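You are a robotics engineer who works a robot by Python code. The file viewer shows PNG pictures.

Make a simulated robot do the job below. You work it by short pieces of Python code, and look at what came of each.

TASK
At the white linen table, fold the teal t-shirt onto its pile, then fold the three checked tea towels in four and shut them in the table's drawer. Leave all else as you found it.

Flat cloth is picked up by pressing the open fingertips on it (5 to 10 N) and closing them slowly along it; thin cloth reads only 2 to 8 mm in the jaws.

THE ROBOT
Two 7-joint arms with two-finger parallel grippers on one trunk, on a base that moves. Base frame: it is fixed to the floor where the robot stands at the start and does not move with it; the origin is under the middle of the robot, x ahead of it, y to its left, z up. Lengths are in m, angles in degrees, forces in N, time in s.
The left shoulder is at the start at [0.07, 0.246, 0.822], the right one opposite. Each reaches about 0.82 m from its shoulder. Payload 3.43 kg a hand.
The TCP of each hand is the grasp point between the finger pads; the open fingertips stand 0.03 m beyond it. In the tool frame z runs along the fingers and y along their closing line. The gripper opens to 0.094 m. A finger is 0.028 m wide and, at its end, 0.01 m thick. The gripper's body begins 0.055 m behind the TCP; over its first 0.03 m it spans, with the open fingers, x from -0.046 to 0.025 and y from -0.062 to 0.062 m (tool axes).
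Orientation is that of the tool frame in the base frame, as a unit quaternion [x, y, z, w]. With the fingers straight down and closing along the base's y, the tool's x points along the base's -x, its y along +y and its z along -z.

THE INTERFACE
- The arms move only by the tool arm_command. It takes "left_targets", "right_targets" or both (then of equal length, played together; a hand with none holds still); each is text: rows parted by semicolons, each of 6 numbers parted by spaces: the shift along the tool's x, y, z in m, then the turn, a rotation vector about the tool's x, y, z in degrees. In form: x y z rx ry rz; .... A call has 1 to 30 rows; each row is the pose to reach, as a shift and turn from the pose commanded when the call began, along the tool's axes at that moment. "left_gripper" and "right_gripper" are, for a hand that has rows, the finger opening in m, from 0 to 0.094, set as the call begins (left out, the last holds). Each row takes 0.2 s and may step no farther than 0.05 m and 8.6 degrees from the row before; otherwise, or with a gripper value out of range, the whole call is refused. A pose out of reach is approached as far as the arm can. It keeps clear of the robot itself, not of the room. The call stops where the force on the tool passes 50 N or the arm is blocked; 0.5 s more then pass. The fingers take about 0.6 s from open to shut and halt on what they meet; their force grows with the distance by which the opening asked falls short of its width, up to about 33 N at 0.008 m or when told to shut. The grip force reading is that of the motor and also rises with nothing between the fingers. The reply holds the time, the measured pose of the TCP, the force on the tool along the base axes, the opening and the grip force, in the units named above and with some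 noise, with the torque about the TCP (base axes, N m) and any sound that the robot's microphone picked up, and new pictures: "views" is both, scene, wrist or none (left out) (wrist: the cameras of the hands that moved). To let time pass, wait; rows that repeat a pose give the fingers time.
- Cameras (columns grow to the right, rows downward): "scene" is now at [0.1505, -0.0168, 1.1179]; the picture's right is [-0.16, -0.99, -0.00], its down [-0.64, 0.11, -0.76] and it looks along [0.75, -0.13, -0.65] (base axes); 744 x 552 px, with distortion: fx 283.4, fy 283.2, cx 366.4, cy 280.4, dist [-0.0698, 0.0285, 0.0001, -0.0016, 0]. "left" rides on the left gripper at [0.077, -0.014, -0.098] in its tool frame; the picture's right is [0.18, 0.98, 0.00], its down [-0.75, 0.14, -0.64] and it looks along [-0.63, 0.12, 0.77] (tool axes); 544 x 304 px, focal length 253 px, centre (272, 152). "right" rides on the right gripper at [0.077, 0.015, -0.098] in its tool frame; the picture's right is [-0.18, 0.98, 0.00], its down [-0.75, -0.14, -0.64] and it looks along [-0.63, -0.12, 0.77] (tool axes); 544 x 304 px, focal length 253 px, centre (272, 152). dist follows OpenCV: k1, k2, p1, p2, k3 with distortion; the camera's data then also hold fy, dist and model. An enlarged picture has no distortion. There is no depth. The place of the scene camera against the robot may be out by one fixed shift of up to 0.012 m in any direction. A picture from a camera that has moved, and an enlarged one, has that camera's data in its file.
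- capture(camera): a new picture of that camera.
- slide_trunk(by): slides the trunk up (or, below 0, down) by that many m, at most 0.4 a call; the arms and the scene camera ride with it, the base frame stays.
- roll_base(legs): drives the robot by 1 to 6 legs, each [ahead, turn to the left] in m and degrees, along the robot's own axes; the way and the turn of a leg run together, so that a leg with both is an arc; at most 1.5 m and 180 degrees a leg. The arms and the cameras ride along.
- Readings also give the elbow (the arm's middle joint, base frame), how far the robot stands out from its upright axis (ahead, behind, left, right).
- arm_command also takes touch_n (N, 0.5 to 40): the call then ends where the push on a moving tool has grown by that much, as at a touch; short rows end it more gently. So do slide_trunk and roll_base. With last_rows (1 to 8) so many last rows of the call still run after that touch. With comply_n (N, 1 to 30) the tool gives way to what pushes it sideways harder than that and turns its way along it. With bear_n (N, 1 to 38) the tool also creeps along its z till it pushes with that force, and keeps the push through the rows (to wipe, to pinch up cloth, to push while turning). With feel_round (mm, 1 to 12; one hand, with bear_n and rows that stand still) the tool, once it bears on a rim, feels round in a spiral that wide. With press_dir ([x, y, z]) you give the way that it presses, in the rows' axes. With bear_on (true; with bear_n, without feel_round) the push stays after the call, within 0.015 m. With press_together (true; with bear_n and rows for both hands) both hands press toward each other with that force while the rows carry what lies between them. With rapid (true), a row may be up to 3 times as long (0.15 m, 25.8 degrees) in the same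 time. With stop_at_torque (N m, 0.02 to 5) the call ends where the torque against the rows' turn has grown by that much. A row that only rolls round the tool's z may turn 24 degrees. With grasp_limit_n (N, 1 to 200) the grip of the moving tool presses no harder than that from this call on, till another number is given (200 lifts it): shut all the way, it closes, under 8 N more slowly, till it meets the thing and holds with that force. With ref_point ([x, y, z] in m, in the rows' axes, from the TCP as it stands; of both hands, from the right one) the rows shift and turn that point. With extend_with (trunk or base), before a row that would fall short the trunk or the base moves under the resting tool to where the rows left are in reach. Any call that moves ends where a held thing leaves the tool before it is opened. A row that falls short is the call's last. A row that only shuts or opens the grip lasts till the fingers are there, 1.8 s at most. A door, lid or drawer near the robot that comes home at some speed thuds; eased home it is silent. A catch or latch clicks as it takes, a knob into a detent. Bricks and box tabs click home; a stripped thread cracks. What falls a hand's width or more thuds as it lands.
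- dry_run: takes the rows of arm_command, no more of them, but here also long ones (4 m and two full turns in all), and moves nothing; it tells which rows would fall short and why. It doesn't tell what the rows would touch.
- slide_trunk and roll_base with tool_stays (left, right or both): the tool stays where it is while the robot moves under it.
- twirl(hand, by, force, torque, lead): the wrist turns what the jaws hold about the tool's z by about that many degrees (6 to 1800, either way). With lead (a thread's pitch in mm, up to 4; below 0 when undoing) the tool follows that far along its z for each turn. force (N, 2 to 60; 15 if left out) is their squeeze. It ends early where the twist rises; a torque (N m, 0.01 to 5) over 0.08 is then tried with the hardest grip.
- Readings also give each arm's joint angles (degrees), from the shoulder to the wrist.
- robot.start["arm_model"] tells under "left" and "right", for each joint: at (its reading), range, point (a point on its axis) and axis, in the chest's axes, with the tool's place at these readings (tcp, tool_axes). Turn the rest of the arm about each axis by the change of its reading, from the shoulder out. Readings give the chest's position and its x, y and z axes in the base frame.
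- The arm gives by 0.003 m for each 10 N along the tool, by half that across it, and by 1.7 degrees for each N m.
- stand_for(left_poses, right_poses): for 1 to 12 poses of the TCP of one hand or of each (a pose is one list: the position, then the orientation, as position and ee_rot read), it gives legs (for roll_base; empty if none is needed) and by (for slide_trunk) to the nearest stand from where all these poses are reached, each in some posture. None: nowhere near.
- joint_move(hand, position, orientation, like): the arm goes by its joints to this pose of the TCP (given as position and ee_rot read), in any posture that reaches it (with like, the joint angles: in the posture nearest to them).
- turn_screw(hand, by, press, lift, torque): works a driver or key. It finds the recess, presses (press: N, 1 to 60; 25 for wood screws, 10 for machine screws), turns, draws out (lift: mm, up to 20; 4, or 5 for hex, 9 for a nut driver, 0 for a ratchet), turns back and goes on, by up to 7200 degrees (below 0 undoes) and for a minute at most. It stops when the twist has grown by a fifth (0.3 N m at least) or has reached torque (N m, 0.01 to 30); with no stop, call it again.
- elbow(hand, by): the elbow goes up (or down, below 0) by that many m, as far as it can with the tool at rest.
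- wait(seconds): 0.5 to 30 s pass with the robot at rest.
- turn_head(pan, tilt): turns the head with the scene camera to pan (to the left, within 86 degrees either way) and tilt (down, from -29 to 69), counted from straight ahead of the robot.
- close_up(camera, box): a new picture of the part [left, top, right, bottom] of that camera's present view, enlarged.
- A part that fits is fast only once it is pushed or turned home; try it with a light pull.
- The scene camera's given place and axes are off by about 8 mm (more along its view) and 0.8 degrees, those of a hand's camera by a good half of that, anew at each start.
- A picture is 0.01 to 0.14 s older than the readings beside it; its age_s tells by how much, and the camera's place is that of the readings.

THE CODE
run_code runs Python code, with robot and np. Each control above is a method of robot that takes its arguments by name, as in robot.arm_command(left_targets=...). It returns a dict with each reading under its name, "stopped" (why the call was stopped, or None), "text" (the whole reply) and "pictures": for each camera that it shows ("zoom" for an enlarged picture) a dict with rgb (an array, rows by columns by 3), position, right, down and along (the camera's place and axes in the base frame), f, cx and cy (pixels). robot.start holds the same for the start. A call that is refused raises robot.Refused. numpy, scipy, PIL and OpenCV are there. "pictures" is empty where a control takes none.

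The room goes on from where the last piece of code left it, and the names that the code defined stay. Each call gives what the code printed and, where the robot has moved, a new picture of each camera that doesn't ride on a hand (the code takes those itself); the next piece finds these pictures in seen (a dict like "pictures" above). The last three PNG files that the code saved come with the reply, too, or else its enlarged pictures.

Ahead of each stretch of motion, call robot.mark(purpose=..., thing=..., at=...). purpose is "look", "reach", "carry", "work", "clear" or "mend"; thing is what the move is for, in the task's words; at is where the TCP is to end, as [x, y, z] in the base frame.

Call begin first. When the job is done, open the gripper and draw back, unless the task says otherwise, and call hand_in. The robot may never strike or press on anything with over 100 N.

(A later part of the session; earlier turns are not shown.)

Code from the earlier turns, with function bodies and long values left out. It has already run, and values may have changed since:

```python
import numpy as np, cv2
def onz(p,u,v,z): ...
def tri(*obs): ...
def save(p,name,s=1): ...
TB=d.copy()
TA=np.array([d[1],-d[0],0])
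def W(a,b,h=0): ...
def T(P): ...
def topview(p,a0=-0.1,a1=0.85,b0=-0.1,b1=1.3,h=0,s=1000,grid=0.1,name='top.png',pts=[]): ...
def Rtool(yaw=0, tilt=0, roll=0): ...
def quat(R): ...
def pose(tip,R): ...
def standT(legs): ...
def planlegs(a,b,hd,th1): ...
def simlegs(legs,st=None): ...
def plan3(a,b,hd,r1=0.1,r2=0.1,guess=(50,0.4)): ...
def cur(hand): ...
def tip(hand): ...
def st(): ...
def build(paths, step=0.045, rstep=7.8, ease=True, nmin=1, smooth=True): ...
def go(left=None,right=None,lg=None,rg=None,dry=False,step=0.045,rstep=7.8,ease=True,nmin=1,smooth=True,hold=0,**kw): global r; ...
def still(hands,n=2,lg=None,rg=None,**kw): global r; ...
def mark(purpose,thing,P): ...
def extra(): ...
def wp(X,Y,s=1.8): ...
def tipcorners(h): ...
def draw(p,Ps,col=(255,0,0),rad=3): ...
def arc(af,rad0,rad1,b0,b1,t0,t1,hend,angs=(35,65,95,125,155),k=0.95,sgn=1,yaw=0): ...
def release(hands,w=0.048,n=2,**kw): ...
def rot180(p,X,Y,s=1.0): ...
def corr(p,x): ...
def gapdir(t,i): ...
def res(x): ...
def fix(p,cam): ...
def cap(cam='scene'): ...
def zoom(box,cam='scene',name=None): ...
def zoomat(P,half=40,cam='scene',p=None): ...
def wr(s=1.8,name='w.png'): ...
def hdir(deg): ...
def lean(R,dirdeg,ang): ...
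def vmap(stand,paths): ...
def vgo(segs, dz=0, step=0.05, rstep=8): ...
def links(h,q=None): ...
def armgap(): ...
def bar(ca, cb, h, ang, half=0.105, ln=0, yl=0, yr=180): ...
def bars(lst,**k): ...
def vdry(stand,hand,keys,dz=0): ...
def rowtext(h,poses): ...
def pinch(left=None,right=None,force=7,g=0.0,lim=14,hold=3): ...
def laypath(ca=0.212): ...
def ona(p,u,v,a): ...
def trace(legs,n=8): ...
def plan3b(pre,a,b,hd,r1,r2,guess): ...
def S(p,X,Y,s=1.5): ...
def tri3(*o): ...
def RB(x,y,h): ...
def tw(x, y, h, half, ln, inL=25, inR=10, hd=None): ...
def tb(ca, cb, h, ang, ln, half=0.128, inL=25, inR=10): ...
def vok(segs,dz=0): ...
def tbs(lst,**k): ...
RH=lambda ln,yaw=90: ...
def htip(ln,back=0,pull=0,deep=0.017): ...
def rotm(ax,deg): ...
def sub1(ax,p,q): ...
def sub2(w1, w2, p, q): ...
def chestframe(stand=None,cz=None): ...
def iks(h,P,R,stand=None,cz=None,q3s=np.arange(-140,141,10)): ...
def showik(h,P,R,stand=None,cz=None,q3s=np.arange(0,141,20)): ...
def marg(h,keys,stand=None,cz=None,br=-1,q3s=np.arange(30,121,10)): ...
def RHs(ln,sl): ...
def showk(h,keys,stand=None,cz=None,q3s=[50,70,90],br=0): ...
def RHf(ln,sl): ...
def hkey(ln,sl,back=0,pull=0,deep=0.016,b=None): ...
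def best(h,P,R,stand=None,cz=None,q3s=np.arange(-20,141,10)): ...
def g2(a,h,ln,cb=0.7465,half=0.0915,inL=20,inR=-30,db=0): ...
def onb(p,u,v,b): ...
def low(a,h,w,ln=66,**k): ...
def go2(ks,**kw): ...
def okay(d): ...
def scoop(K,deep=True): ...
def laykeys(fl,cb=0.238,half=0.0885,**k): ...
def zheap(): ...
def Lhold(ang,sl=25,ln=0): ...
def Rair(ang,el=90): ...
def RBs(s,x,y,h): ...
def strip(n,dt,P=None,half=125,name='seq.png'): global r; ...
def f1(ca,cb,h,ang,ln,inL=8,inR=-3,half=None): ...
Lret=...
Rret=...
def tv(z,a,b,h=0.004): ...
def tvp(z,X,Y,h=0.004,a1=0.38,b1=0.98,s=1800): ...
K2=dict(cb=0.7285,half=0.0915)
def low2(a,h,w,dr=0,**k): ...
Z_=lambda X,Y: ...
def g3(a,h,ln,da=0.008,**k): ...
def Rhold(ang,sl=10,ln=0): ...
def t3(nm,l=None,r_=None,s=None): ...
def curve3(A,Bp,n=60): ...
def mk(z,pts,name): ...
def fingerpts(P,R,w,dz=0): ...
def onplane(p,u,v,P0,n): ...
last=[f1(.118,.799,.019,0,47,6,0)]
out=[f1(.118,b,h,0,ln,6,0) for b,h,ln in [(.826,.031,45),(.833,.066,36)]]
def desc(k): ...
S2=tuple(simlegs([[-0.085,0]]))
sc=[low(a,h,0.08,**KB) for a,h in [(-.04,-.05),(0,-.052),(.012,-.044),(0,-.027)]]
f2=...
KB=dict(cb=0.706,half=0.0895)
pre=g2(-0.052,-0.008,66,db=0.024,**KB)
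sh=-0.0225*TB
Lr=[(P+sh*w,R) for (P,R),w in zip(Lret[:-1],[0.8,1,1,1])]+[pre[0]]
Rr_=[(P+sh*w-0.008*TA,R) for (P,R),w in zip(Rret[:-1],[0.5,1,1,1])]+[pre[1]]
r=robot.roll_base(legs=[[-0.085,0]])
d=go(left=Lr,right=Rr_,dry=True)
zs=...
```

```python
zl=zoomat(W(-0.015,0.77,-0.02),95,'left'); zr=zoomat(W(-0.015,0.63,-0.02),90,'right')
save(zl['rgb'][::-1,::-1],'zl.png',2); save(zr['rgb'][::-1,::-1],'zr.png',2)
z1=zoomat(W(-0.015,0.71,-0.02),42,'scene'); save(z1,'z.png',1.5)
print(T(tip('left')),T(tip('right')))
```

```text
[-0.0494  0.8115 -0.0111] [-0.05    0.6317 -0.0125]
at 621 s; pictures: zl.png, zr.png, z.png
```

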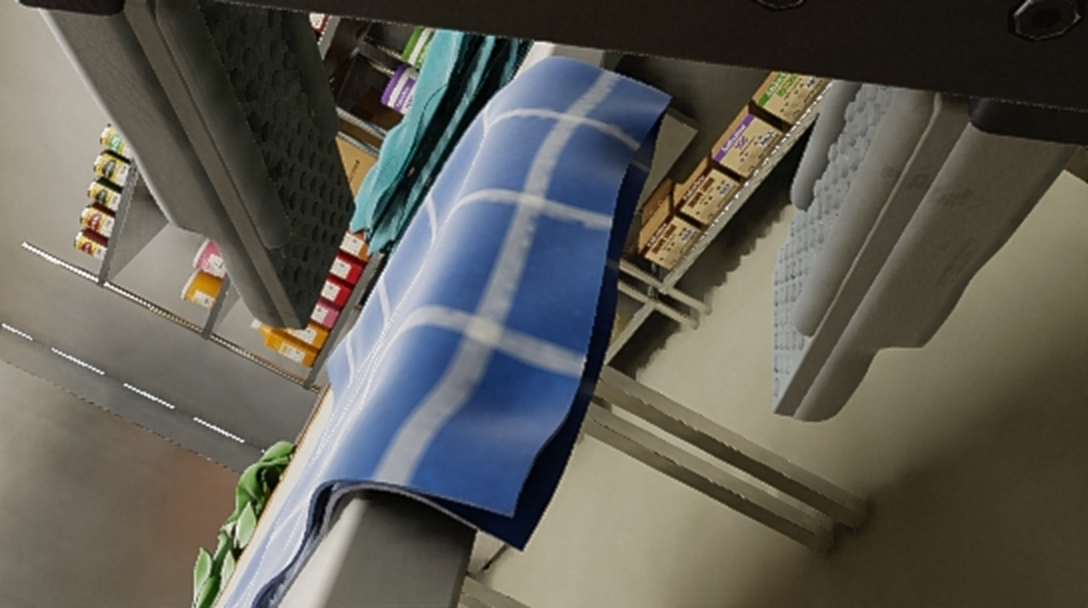

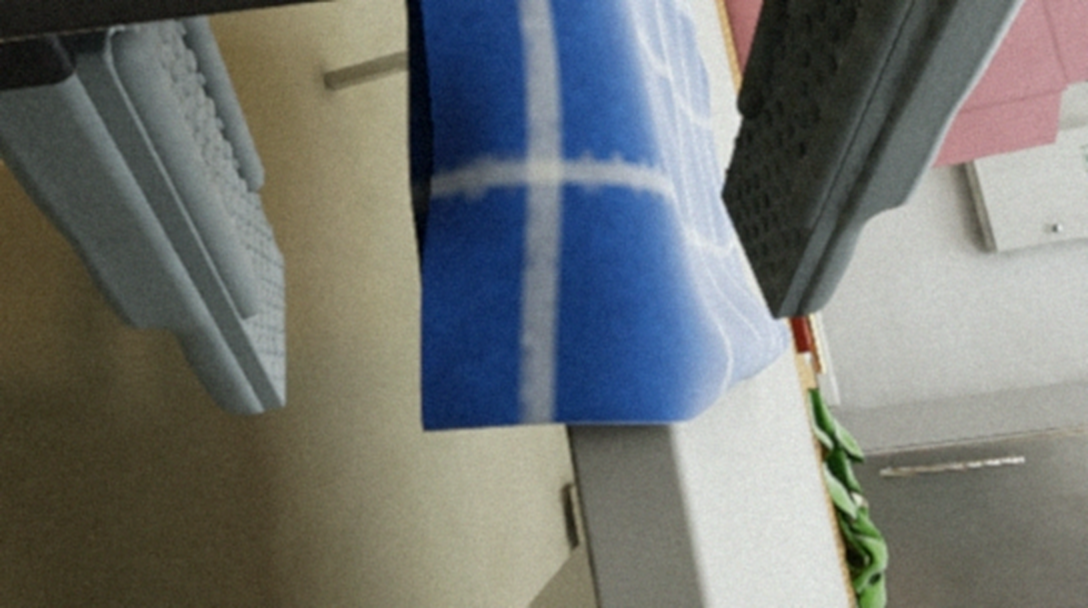

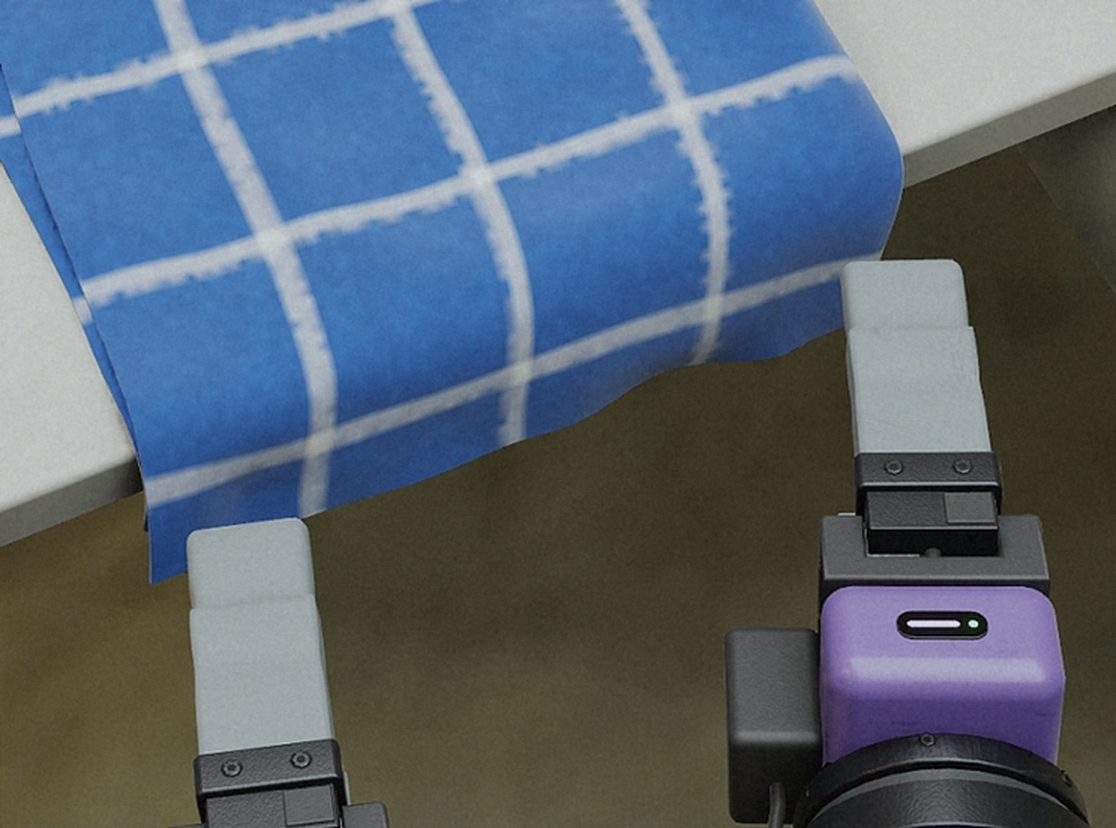

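```python
zs=z1
t3('top L corner',(513,516),None,(151,583)); t3('low L corner',(524,549),None,(145,530))
t3('top edge stripe1',(582,367),None,(312,514)); t3('R corner',(670,97),(423,430)); t3('top edge stripe3',(638,146),(431,188),(698,362))
t3('cross1',(483,331),None,(320,440)); t3('cross3',(570,118),(543,172),(712,308))
for X,Y in [(524,549),(572,450),(600,372)]: print([np.round(onb(*rot180(zl,X,Y,2),b),4) for b in (0.815,0.79,0.77)])
print([np.round(onb(*rot180(zr,411,180,2),b),4) for b in (0.63,0.65,0.67)])
print('table edge',onb(*rot180(zl,352,500,2),0.815),onb(*rot180(zr,672,426,2),0.60), onb(*rot180(zr,567,428,2),0.60))
```

```text
top L corner [-0.0123  0.826  -0.0264] [0. 0.]
low L corner [ 0.0051  0.8195 -0.0362] [0.0003 0.0003]
top edge stripe1 [-0.0081  0.777  -0.0368] [0.0001 0.0001]
R corner [-0.0098  0.6061 -0.0551] [0.0003 0.0003]
top edge stripe3 [-0.0085  0.6596 -0.0435] [0.0005 0.0016 0.0016]
cross1 [ 0.0014  0.7719 -0.0123] [0.0002 0.0002]
cross3 [-0.0045  0.6586 -0.0168] [0.0005 0.0012 0.001 ]
[array([ 0.011 ,  0.815 , -0.0385]), array([ 0.0468,  0.79  , -0.0516]), array([ 0.0755,  0.77  , -0.0621])]
[array([-0.0232,  0.815 , -0.0316]), array([ 0.0047,  0.79  , -0.0431]), array([ 0.027 ,  0.77  , -0.0524])]
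[array([-0.0445,  0.815 , -0.0257]), array([-0.0215,  0.79  , -0.0358]), array([-0.0032,  0.77  , -0.044 ])]
[array([-0.1762,  0.63  ,  0.0281]), array([-0.0777,  0.65  , -0.0174]), array([ 0.0208,  0.67  , -0.063 ])]
table edge [ 0.022   0.815  -0.0009] [-0.0111  0.6     0.0018] [ 0.0074  0.6    -0.0265]
at 621 s; pictures: none, as the robot has not moved
```

```python
KB=dict(cb=0.710,half=0.0895); w=0.094
Lt=[(-.035,-.055,.006),(0,-.058,.002),(.022,-.055,0),(.0085,-.045,0),(-.005,-.034,0),(-.0135,-.017,0),(-.015,-.010,0)]
Rt_=[(-.04,-.065,.006),(-.006,-.069,.002),(.016,-.065,0),(.002,-.053,0),(-.0115,-.039,0),(-.020,-.020,0),(-.021,-.011,0)]
ks=[(low(a,h,w,db=db,**KB)[0],low(a2,h2,w,db=db2,**KB)[1]) for (a,h,db),(a2,h2,db2) in zip(Lt,Rt_)]
d=go2(ks,dry=True,step=0.01)
if okay(d):
    mark('reach','blue tea towel',W(-0.025,0.72,0.04))
    go2(ks,step=0.010,lg=w,rg=w); st(); wr()
```

```text
18 rows: every row is in reach
left tip [0.0049 0.7995 0.0329] zdir [ 0.86 -0.34 -0.38] w 0.0939 gf 0.1 F [2.8, 0.7, -1.8] q [63.4, 6.0, 58.8, 106.7, -137.3, -133.7, 88.3] elb [0.02 1.1  0.25]
right tip [-0.0014  0.6205  0.0316] zdir [ 0.79 -0.5  -0.35] w 0.0939 gf 0.1 F [0.4, -0.1, -0.7] q [90.5, 27.5, 30.3, 120.7, -146.5, -114.9, 80.6] elb [-0.21  0.53  0.37]
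t 625.6 stopped None base [ -0.376    0.9938 -23.1454] chest z 1.2172
at 626 s; pictures: scene, w.png
```

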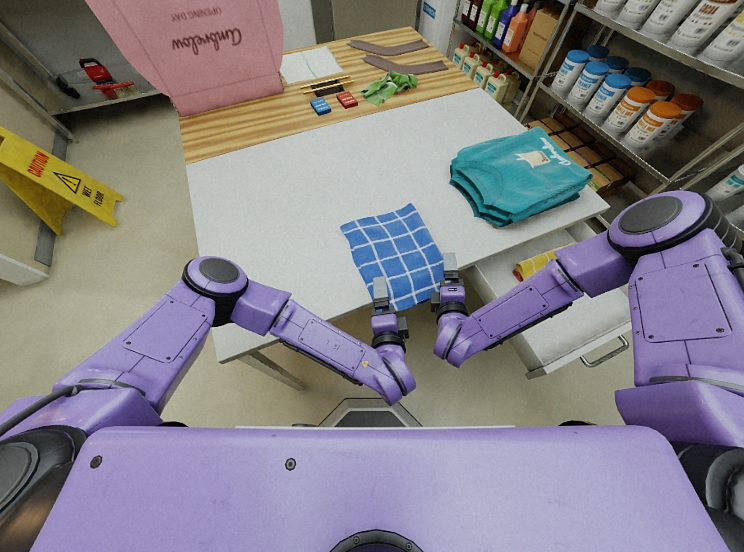

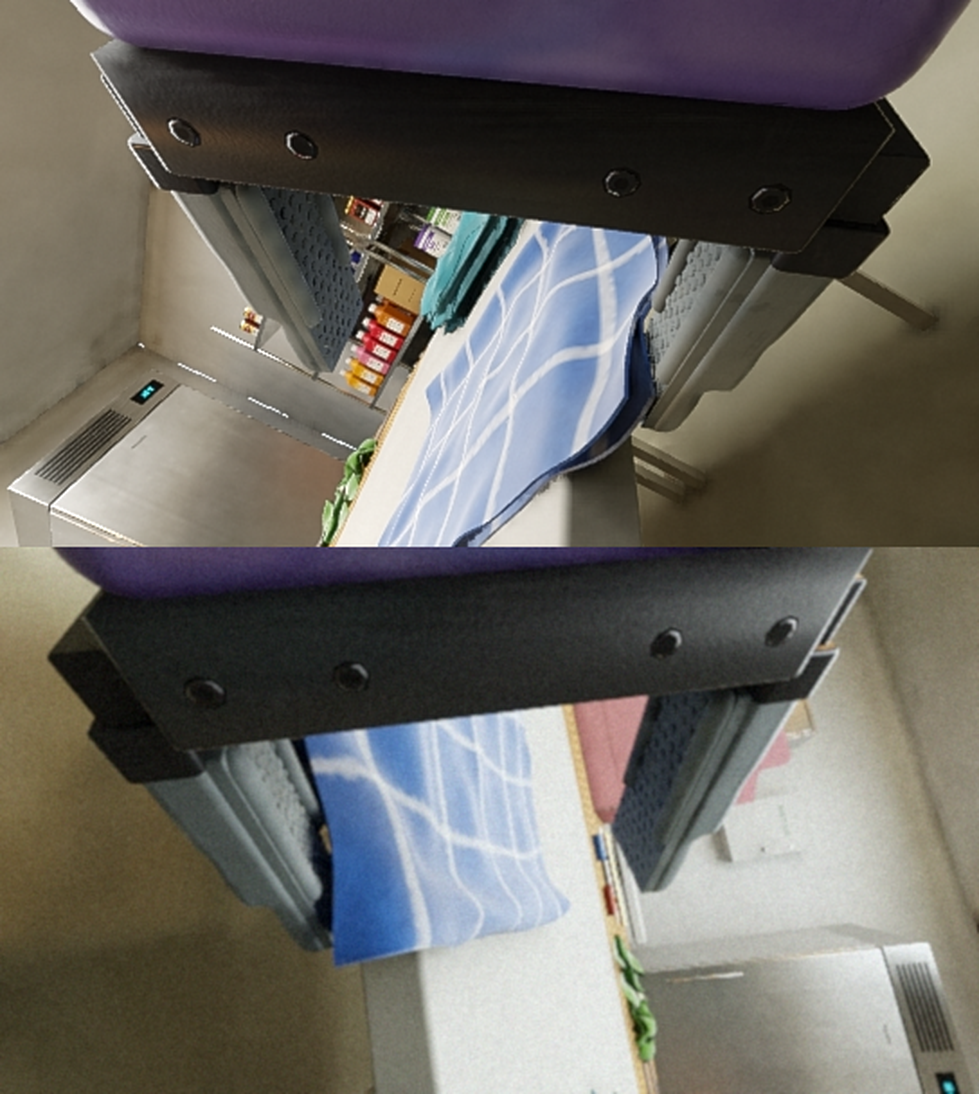

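```python
def lowz(name='zz.png',half=48):
    ims=[]
    for h,sg in (('left',1),('right',1)):
        P,R=cur(h); y=R[:,1]*(1 if R[2,1]<0 else -1)
        z=zoomat(tip(h)+y*r[h+'_opening']/2*0.9-0.012*R[:,2] if h+'_opening' in r else tip(h)+y*0.04-0.012*R[:,2],half,h); globals()['z'+h[0]]=z; ims.append(z['rgb'][::-1,::-1])
    save(np.concatenate(ims,0),name,1.8)
print([k for k in r.keys()])
lowz()
```

```text
['stopped', 'text', 'time', 'left_position', 'left_ee_rot', 'left_force', 'left_wrist_torque', 'left_width', 'left_grip_force', 'left_joint angles', 'left_elbow', 'right_position', 'right_ee_rot', 'right_force', 'right_wrist_torque', 'right_width', 'right_grip_force', 'right_joint angles', 'right_elbow', "left joints allow a turn about the tool's z of", "right joints allow a turn about the tool's z of", 'trunk travel left (down, up)', 'robot x, y, heading', 'stands out', 'chest position', 'chest axes', 'head pan, tilt', 'pictures']
at 626 s; pictures: zz.png
```

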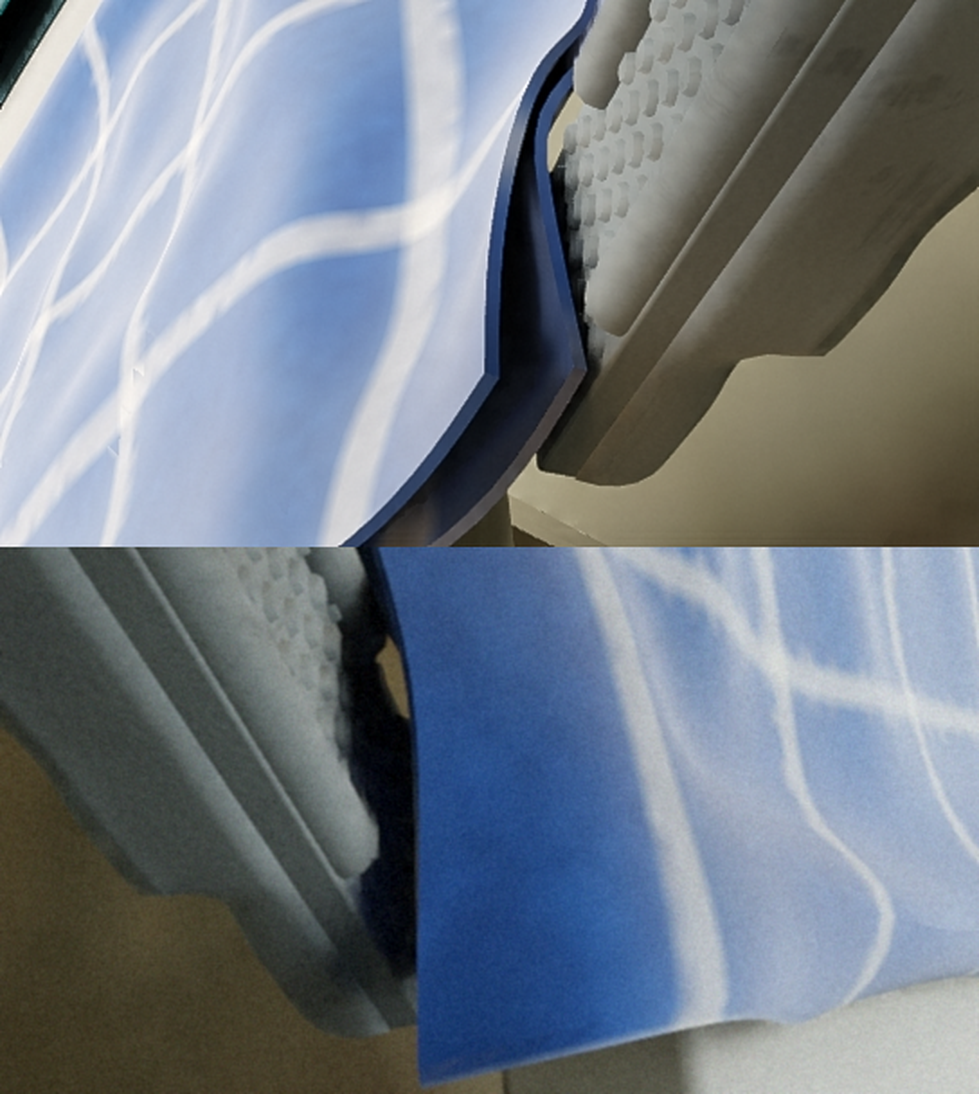

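```python
def g4(aL,aR,h,ln,**k): return (g2(aL,h,ln,**k)[0],g2(aR,h,ln,**k)[1])
go2([g4(-0.006,-0.012,0.013,66,**KB)],lg=0.034,rg=0.034,nmin=2)
go2([g4(-0.009,-0.015,0.007,66,**KB)],lg=0,rg=0,nmin=2,hold=4,grasp_limit_n=18); st(); wr()
```

```text
left tip [-0.0086  0.7998  0.0065] zdir [ 0.86 -0.34 -0.38] w 0.0027 gf 16.8 F [2.6, 1.2, -0.9] q [60.6, 3.5, 56.3, 102.6, -138.9, -132.8, 90.5] elb [0.01 1.09 0.24]
right tip [-0.0145  0.6205  0.0072] zdir [ 0.79 -0.5  -0.36] w 0.0078 gf 23.2 F [0.5, -0.8, -0.2] q [86.3, 26.6, 29.3, 118.1, -147.8, -116.3, 82.9] elb [-0.21  0.53  0.35]
t 629.0 stopped None base [ -0.376    0.9938 -23.1454] chest z 1.2172
at 629 s; pictures: scene, w.png
```

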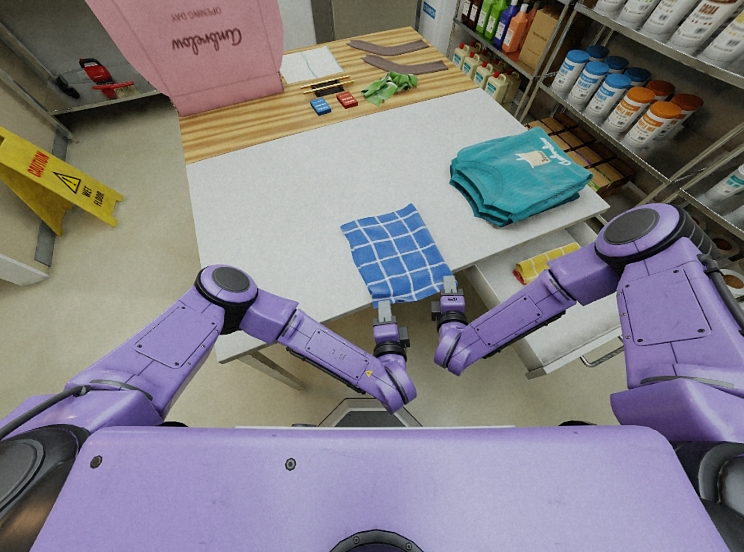

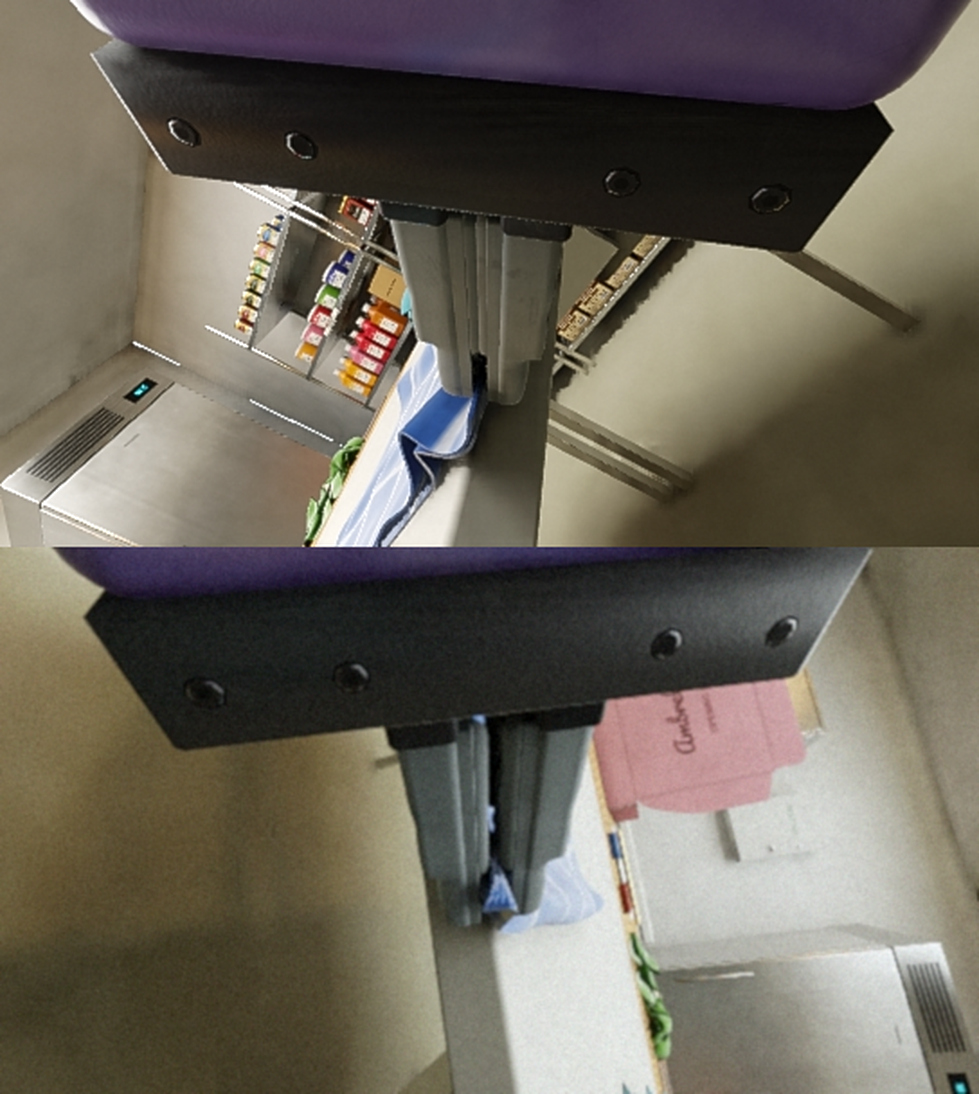

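```python
def tipz(name='zz.png',half=40,dz=0.0):
    ims=[]
    for h in ('left','right'):
        P,R=cur(h); z=zoomat(tip(h)+dz*R[:,2]+0.008*R[:,0],half,h); globals()['z'+h[0]]=z; ims.append(z['rgb'][::-1,::-1])
    save(np.concatenate(ims,0),name,1.8)
tipz()
z1=zoomat(W(0.0,0.71,0.0),42,'scene'); save(z1,'z.png',1.5)
```

```text
at 629 s; pictures: zz.png, z.png
```

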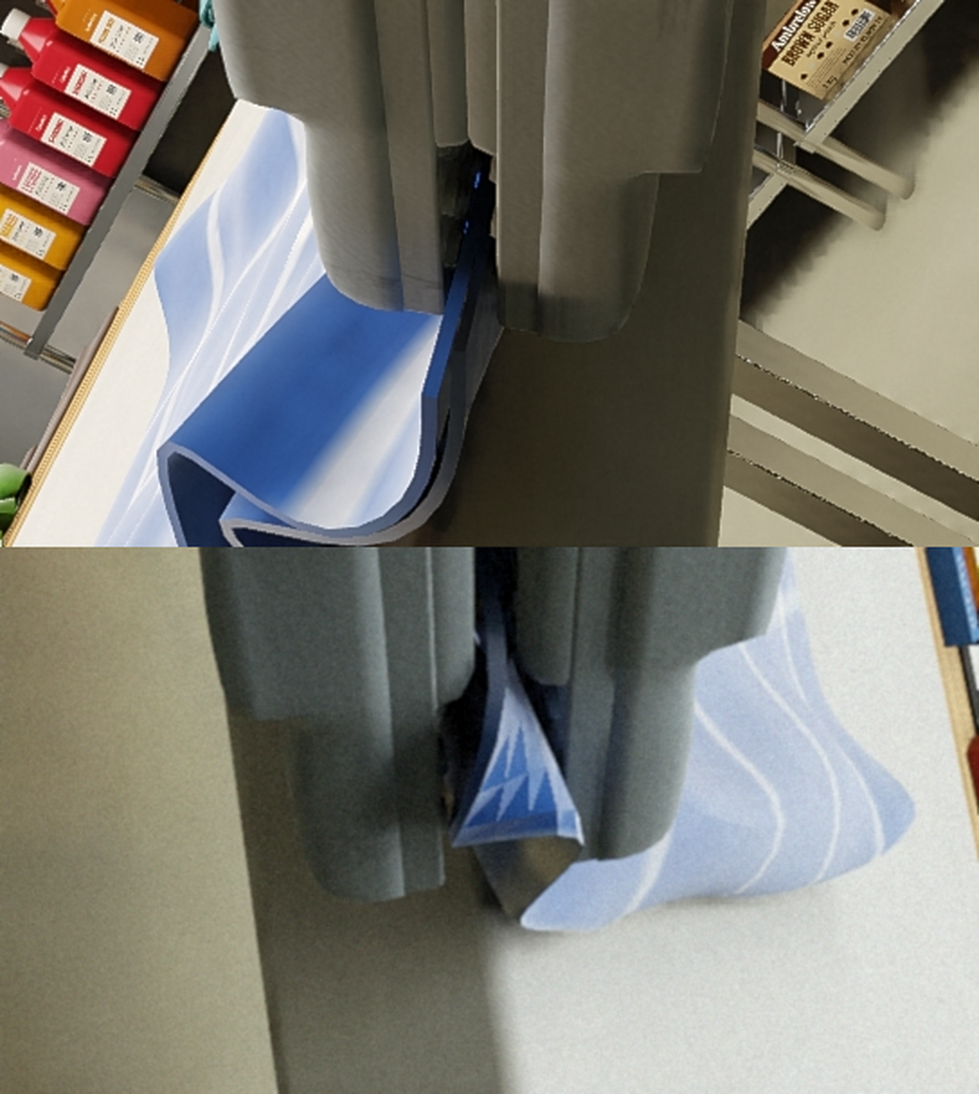

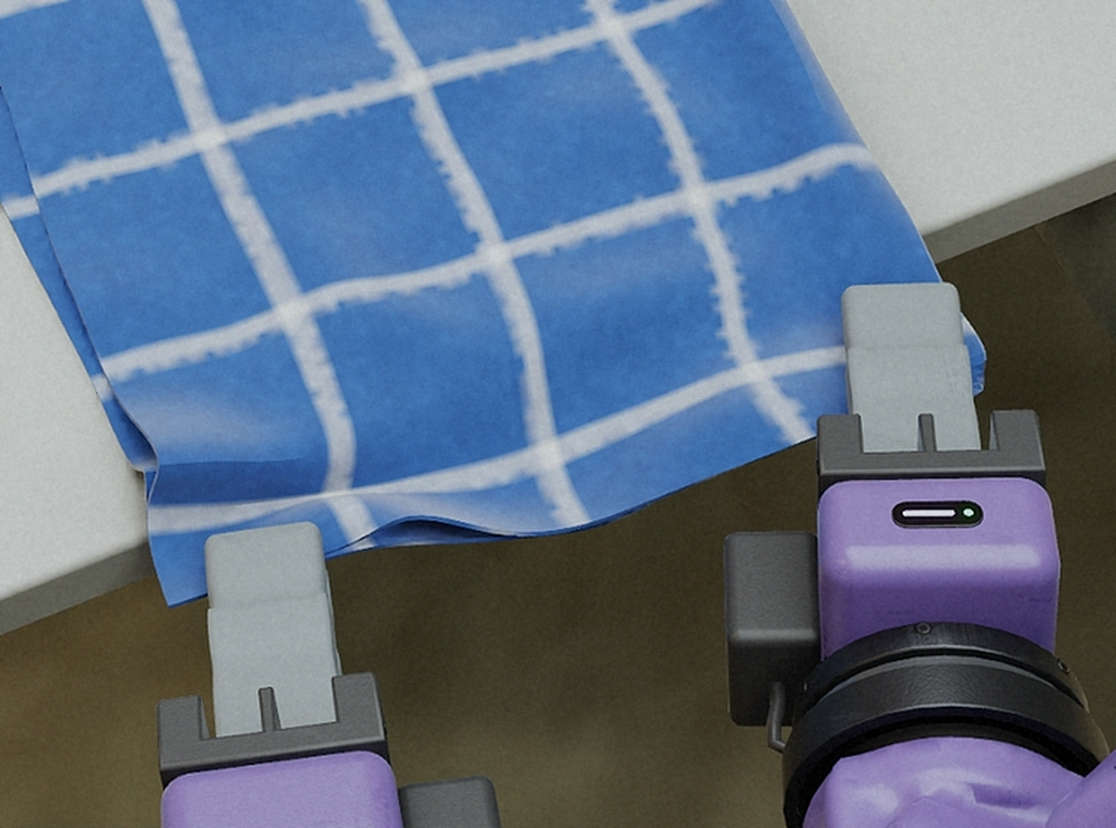

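```python
G=lambda a,h,ln,**k: g3(a,h,ln,da=-0.008,**{**KB,**k})
up=[G(-.016,.024,62),G(-.016,.12,42),G(-.04,.225,20),G(-.04,.270,10)]
fw=[G(-.012,.244,8),G(.05,.231,8),G(.11,.194,10),G(.18,.102,16),G(.218,.05,22)]
bk=[G(.18,.09,26,db=.003),G(.11,.113,36,db=.006),G(.04,.078,52,db=.008),G(-.007,.017,64,db=.009)]
d=go2(up,dry=True); d2=go2(up+fw+bk,dry=True)
if okay(d) and okay(d2):
    mark('work','blue tea towel',W(-0.045,0.72,0.30))
    go2(up,step=0.035); st()
    zs=zoomat(W(-0.03,0.71,0.15),110,'scene'); save(zs,'z.png',1.4); wr()
```

```text
9 rows: every row is in reach
24 rows: every row is in reach
left tip [-0.042   0.7988  0.2777] zdir [ 0.17 -0.34 -0.93] w 0.0027 gf 16.8 F [0.9, 0.9, -0.7] q [81.8, 19.8, 111.4, 123.9, -64.2, -122.2, 71.9] elb [0.07 1.15 0.37]
right tip [-0.0415  0.6211  0.269 ] zdir [ 0.16 -0.5  -0.85] w 0.0076 gf 22.4 F [1.0, 0.0, -0.5] q [147.0, 35.2, 46.0, 128.9, -55.1, -95.2, -5.2] elb [-0.33  0.54  0.6 ]
t 631.8 stopped None base [ -0.376    0.9938 -23.1454] chest z 1.2197
at 633 s; pictures: scene, z.png, w.png
```

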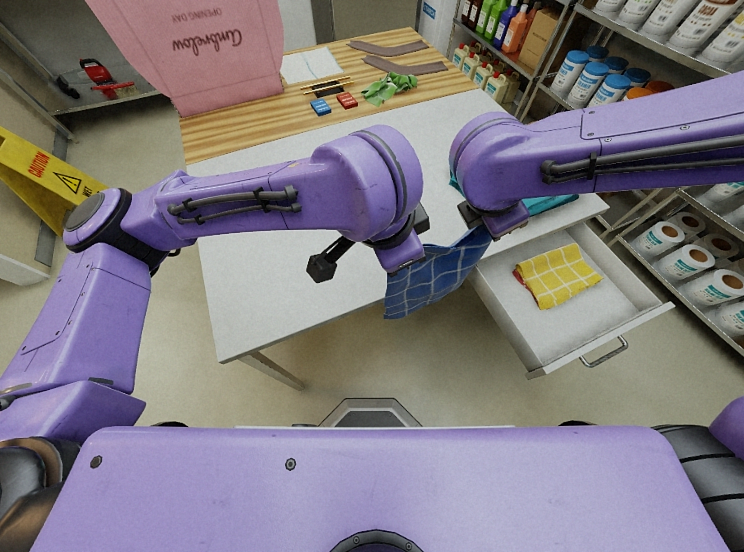

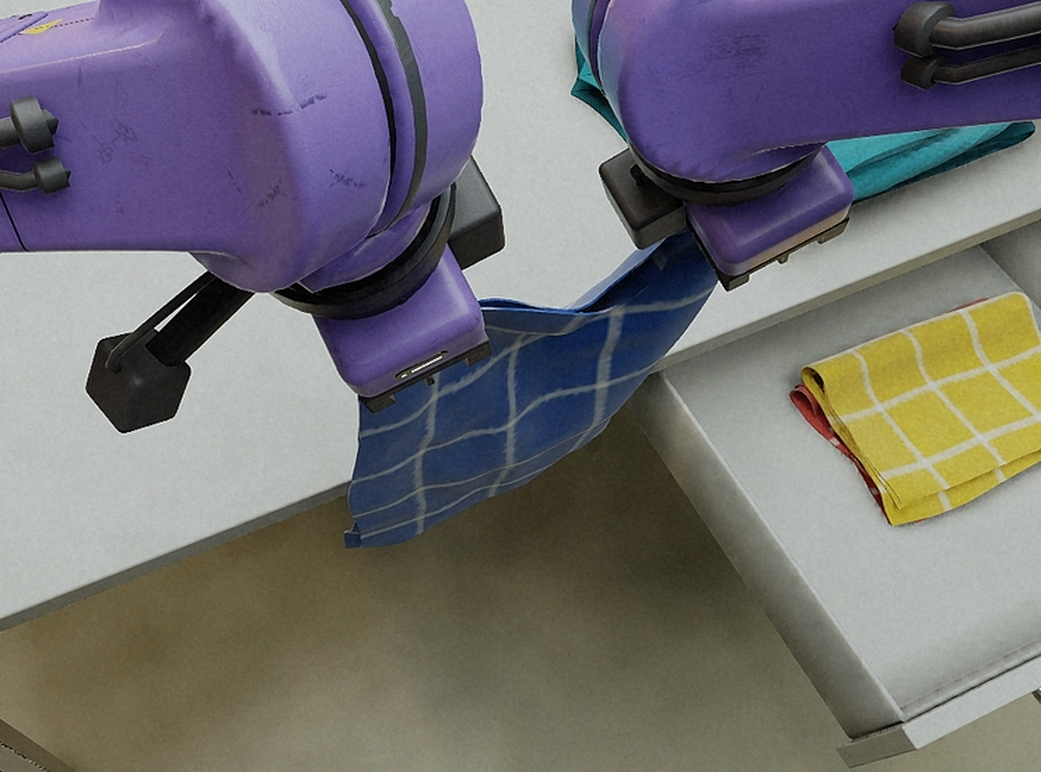

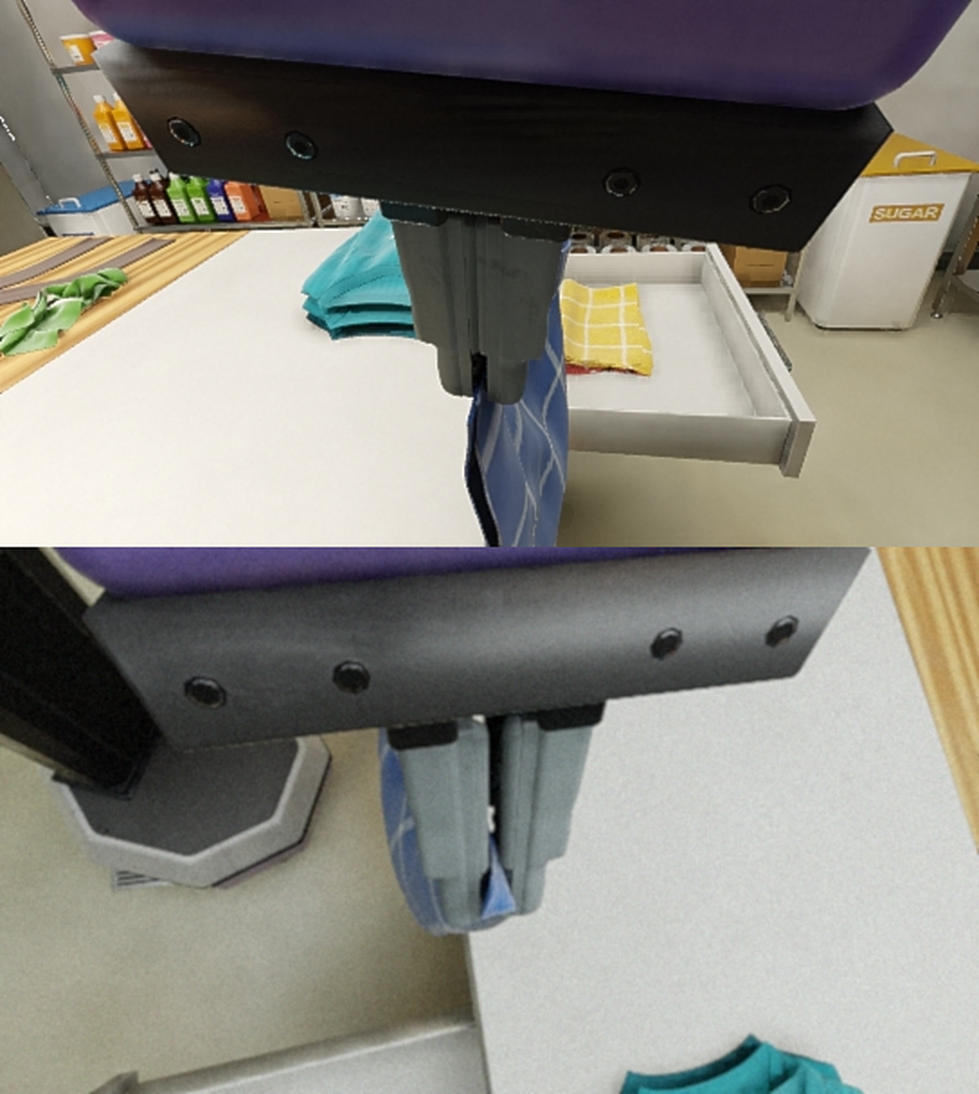

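```python
p=cap('scene')
z1=zoom([440,215,510,267],'scene'); z2=zoom([375,260,475,334],'scene')
def gam(im,g=0.6): return (255*(im/255.)**g).astype(np.uint8)
save(gam(np.concatenate([z1['rgb'],z2['rgb']],1)),'z.png',1)
print(ona(p,385,319,-0.03),ona(p,385,319,-0.02))
```

```text
[-0.03    0.8041 -0.0342] [-0.02    0.7977 -0.0668]
at 634 s; pictures: z.png
```

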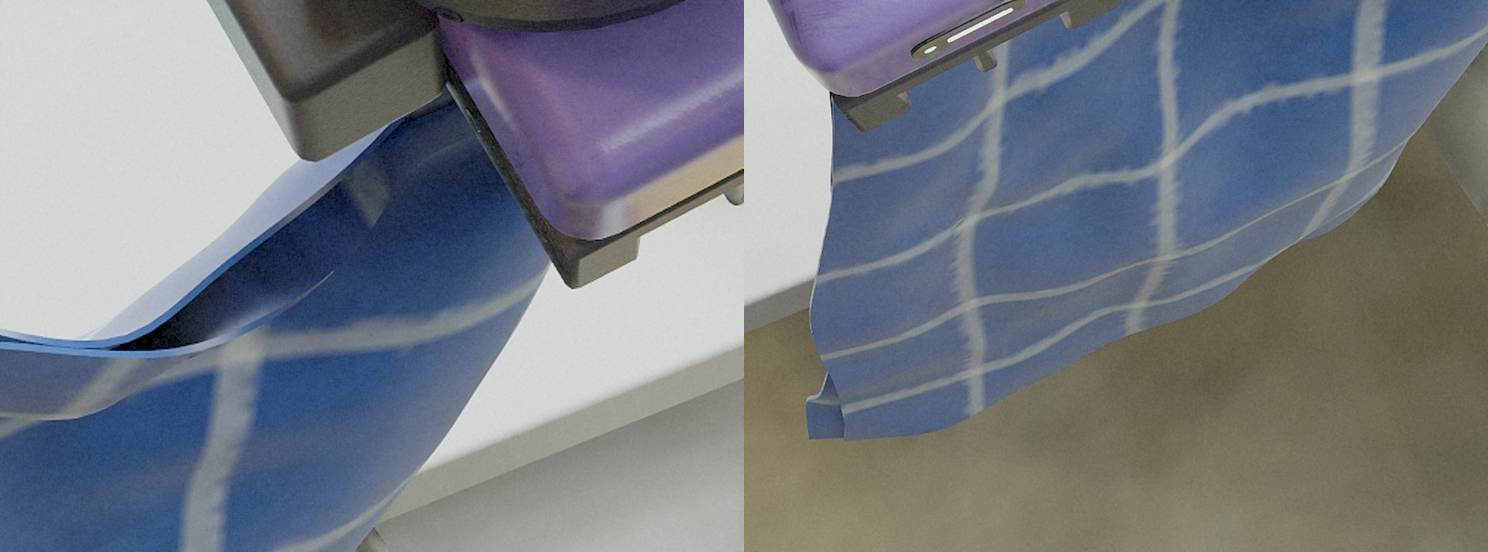

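```python
d=go2(fw,dry=True)
if okay(d):
    mark('work','blue tea towel',W(0.208,0.72,0.075))
    go2(fw,step=0.035); st()
    zs=zoomat(W(0.06,0.71,0.02),62,'scene'); save(zs,'z.png',1.5); wr()
    topview(zs,-0.06,0.25,0.55,0.87,0.004,2400,0.05,'top.png')
```

```text
9 rows: every row is in reach
left tip [0.215  0.7995 0.0578] zdir [ 0.35 -0.34 -0.87] w 0.0027 gf 16.7 F [1.0, 0.5, 0.2] q [50.9, 25.4, 117.3, 89.7, -117.0, -85.1, 9.2] elb [0.03 1.2  0.23]
right tip [0.2178 0.6191 0.0505] zdir [ 0.32 -0.5  -0.8 ] w 0.0076 gf 23.2 F [0.0, 0.3, 0.1] q [96.3, 0.9, 44.9, 60.6, -83.5, -68.6, -16.2] elb [-0.14  0.64  0.41]
t 637.5 stopped None base [ -0.3759   0.9939 -23.1454] chest z 1.2164
at 638 s; pictures: scene, z.png, w.png, top.png
```

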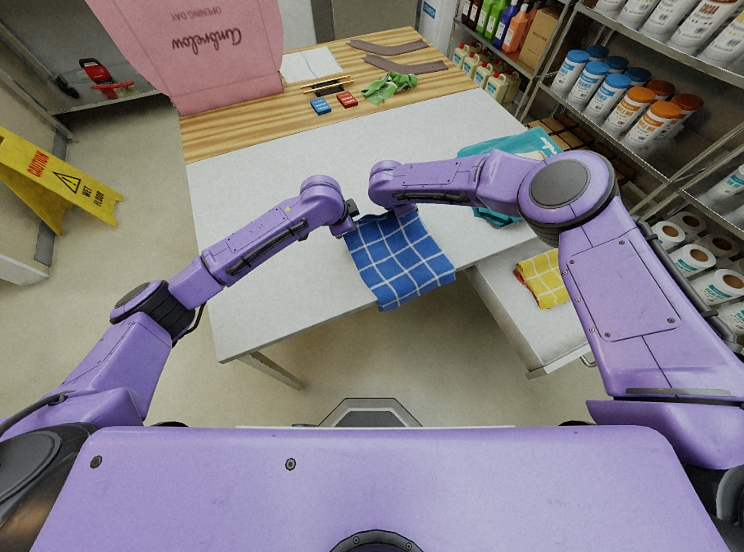

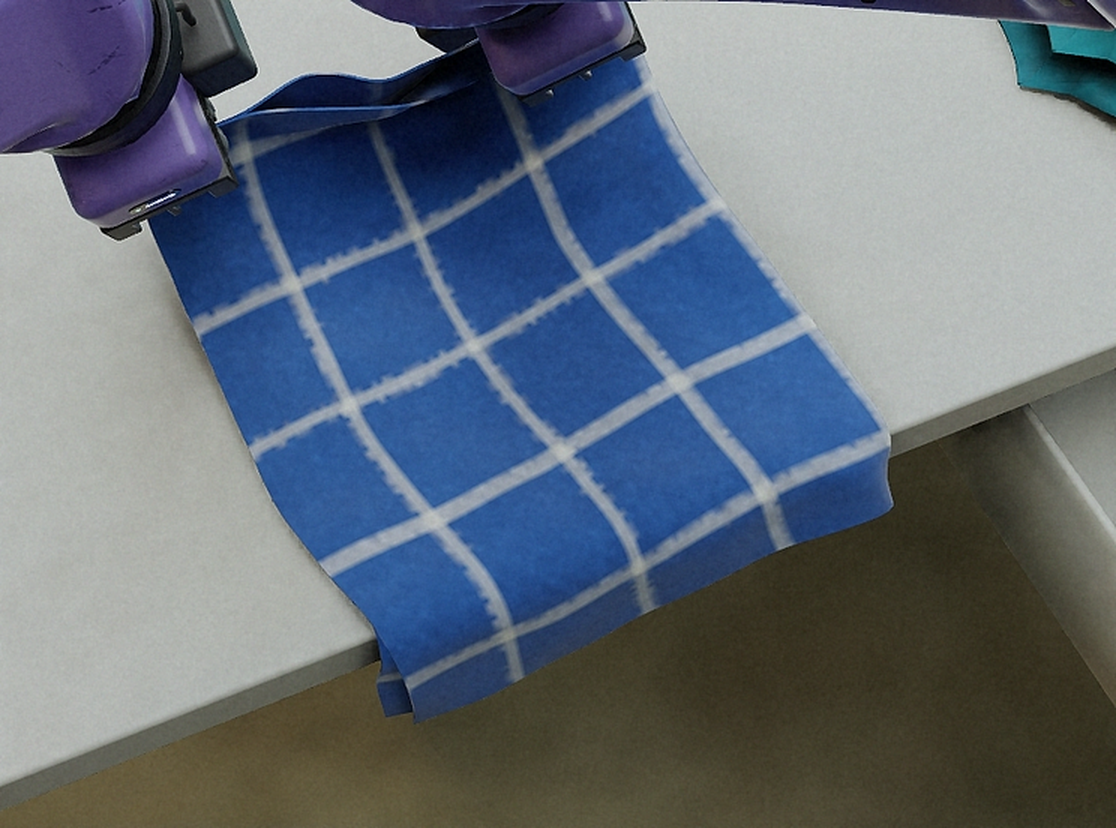

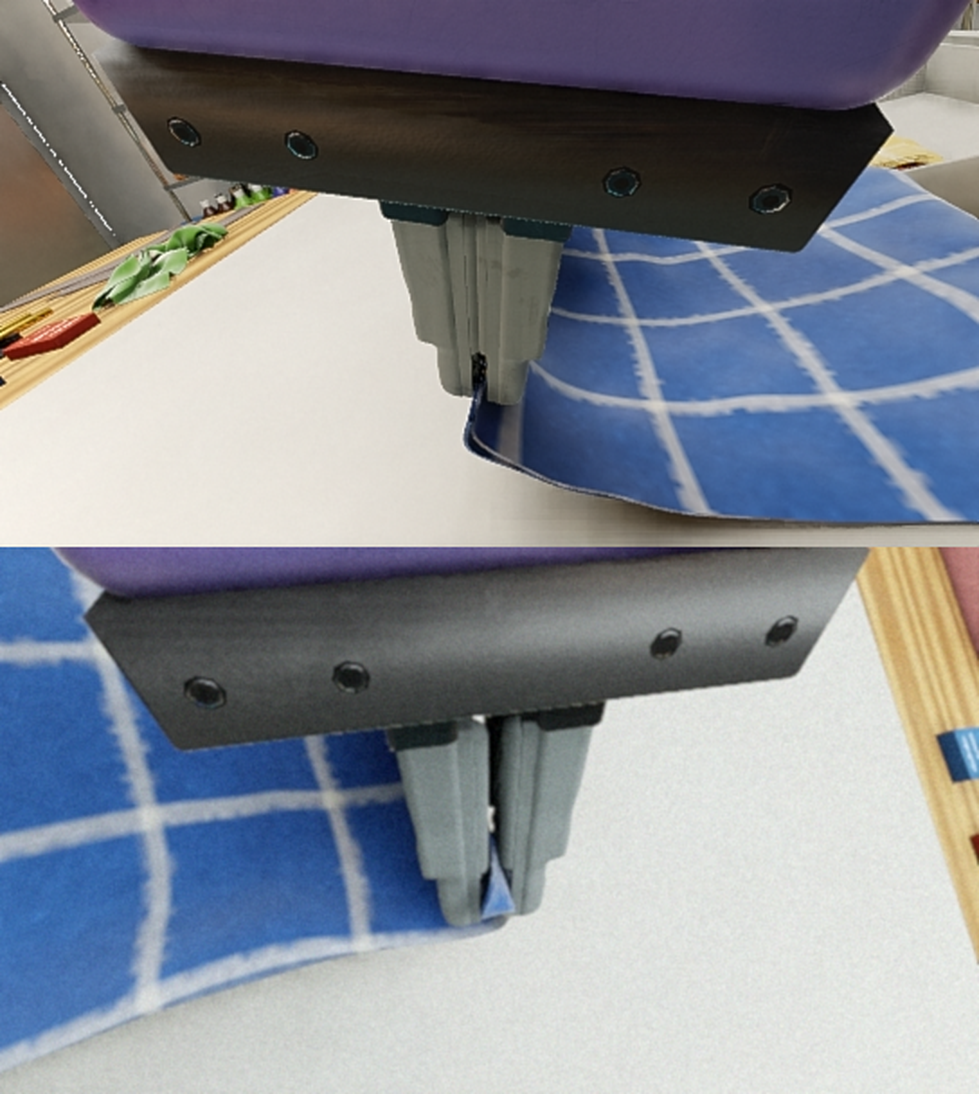

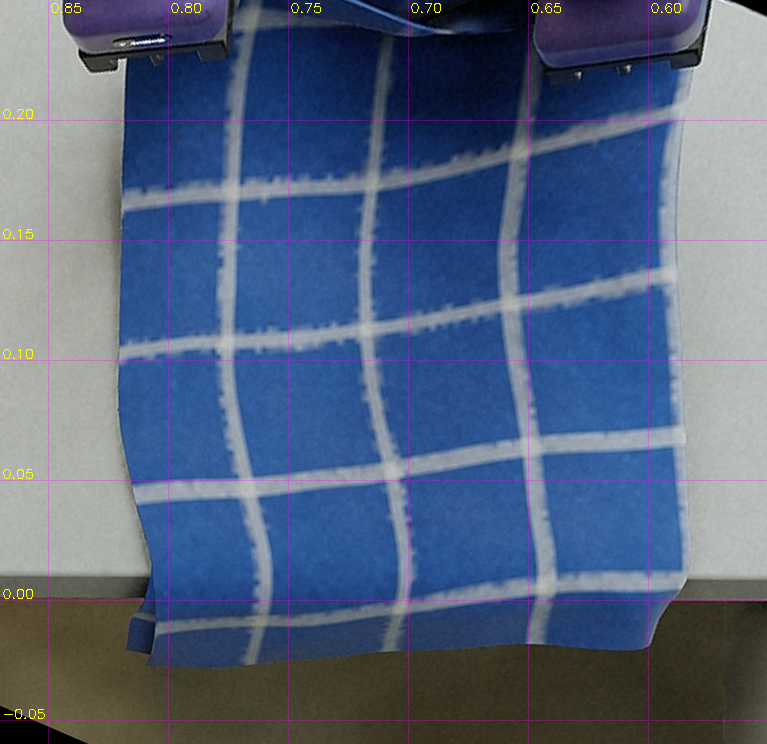

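```python
print('R side'); a1=tri3(wp(152,1000),S(zs,716,207)); a2=tri3(wp(360,943),S(zs,648,90)); print(np.linalg.norm(a1-a2))
tri3(wp(148,822),S(zs,592,277)); tri3(wp(334,795),S(zs,533,165))
print('tipR',T(tip('right')),np.linalg.norm(a2-T(tip('right'))))
print('L side'); b1=tri3(wp(697,512),S(zs,197,327)); tri3(wp(658,408),S(zs,290,283)); tri3(wp(832,398),S(zs,348,405))
print('tipL',T(tip('left')),np.linalg.norm(b1-T(tip('left'))))
for u,v in [(250,455),(325,572),(812,320),(888,440),(430,522),(680,382),(765,492)]: print(T(onz(*S(zs,u,v),0.825)))
```

```text
R side
[0.1231 0.6021 0.0229] [0.0008 0.0008]
[0.1779 0.6074 0.0387] [0.0008 0.0008]
0.057274685363665846
[0.1218 0.6572 0.0053] [0.0013 0.0013]
[0.1781 0.6596 0.0161] [0.0005 0.0005]
tipR [0.2178 0.6191 0.0505] 0.04323886516593922
L side
[0.1625 0.8195 0.0087] [0.0009 0.0009]
[0.1677 0.7759 0.0072] [0.0012 0.0012]
[0.109  0.7751 0.0011] [0.0003 0.0003]
tipL [0.215  0.7995 0.0578] 0.07463021447674212
[0.1011 0.8212 0.005 ]
[0.0422 0.8145 0.005 ]
[0.0679 0.5851 0.005 ]
[0.0066 0.5865 0.005 ]
[0.0457 0.7685 0.005 ]
[0.0632 0.6491 0.005 ]
[0.0056 0.6428 0.005 ]
at 638 s; pictures: none, as the robot has not moved
```

```python
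def GK(Lp,Rp,ln,rot=0):
    o=tb(0,0.7,0,90+rot,ln,half=0.09,inL=20,inR=-30); return ((W(*Lp),o[0][1]),(W(*Rp),o[1][1]))
bk=[GK((.175,.800,.098),(.185,.619,.079),26,1),GK((.101,.797,.125),(.124,.616,.101),36,3),GK((.025,.791,.087),(.062,.612,.072),52,4),GK((-.028,.786,.018),(.019,.608,.024),63,5)]
slide=[GK((-.046,.790,.020),(-.010,.614,.023),64,4),GK((-.060,.796,.016),(-.042,.624,.018),66,3)]
d=go2(bk,dry=True); d2=go2(bk+slide,dry=True)
if okay(d) and okay(d2):
    mark('work','blue tea towel',W(-0.03,0.71,0.033))
    go2(bk,step=0.03); st()
    zs=zoomat(W(0.04,0.70,0.01),50,'scene'); save(zs,'z.png',1.5); wr()
```

```text
9 rows: every row is in reach
10 rows: every row is in reach
left tip [-0.0274  0.7854  0.0176] zdir [ 0.86 -0.27 -0.43] w 0.0027 gf 17.1 F [3.1, 0.3, -1.2] q [47.4, 4.5, 70.1, 100.8, -145.7, -136.4, 81.2] elb [-0.03  1.11  0.19]
right tip [0.0198 0.608  0.0233] zdir [ 0.81 -0.43 -0.39] w 0.0076 gf 22.8 F [0.6, -0.7, -0.4] q [95.4, 26.5, 26.0, 118.4, -153.8, -101.2, 74.4] elb [-0.21  0.53  0.39]
t 641.5 stopped None base [ -0.376    0.9938 -23.1454] chest z 1.216
at 642 s; pictures: scene, z.png, w.png
```

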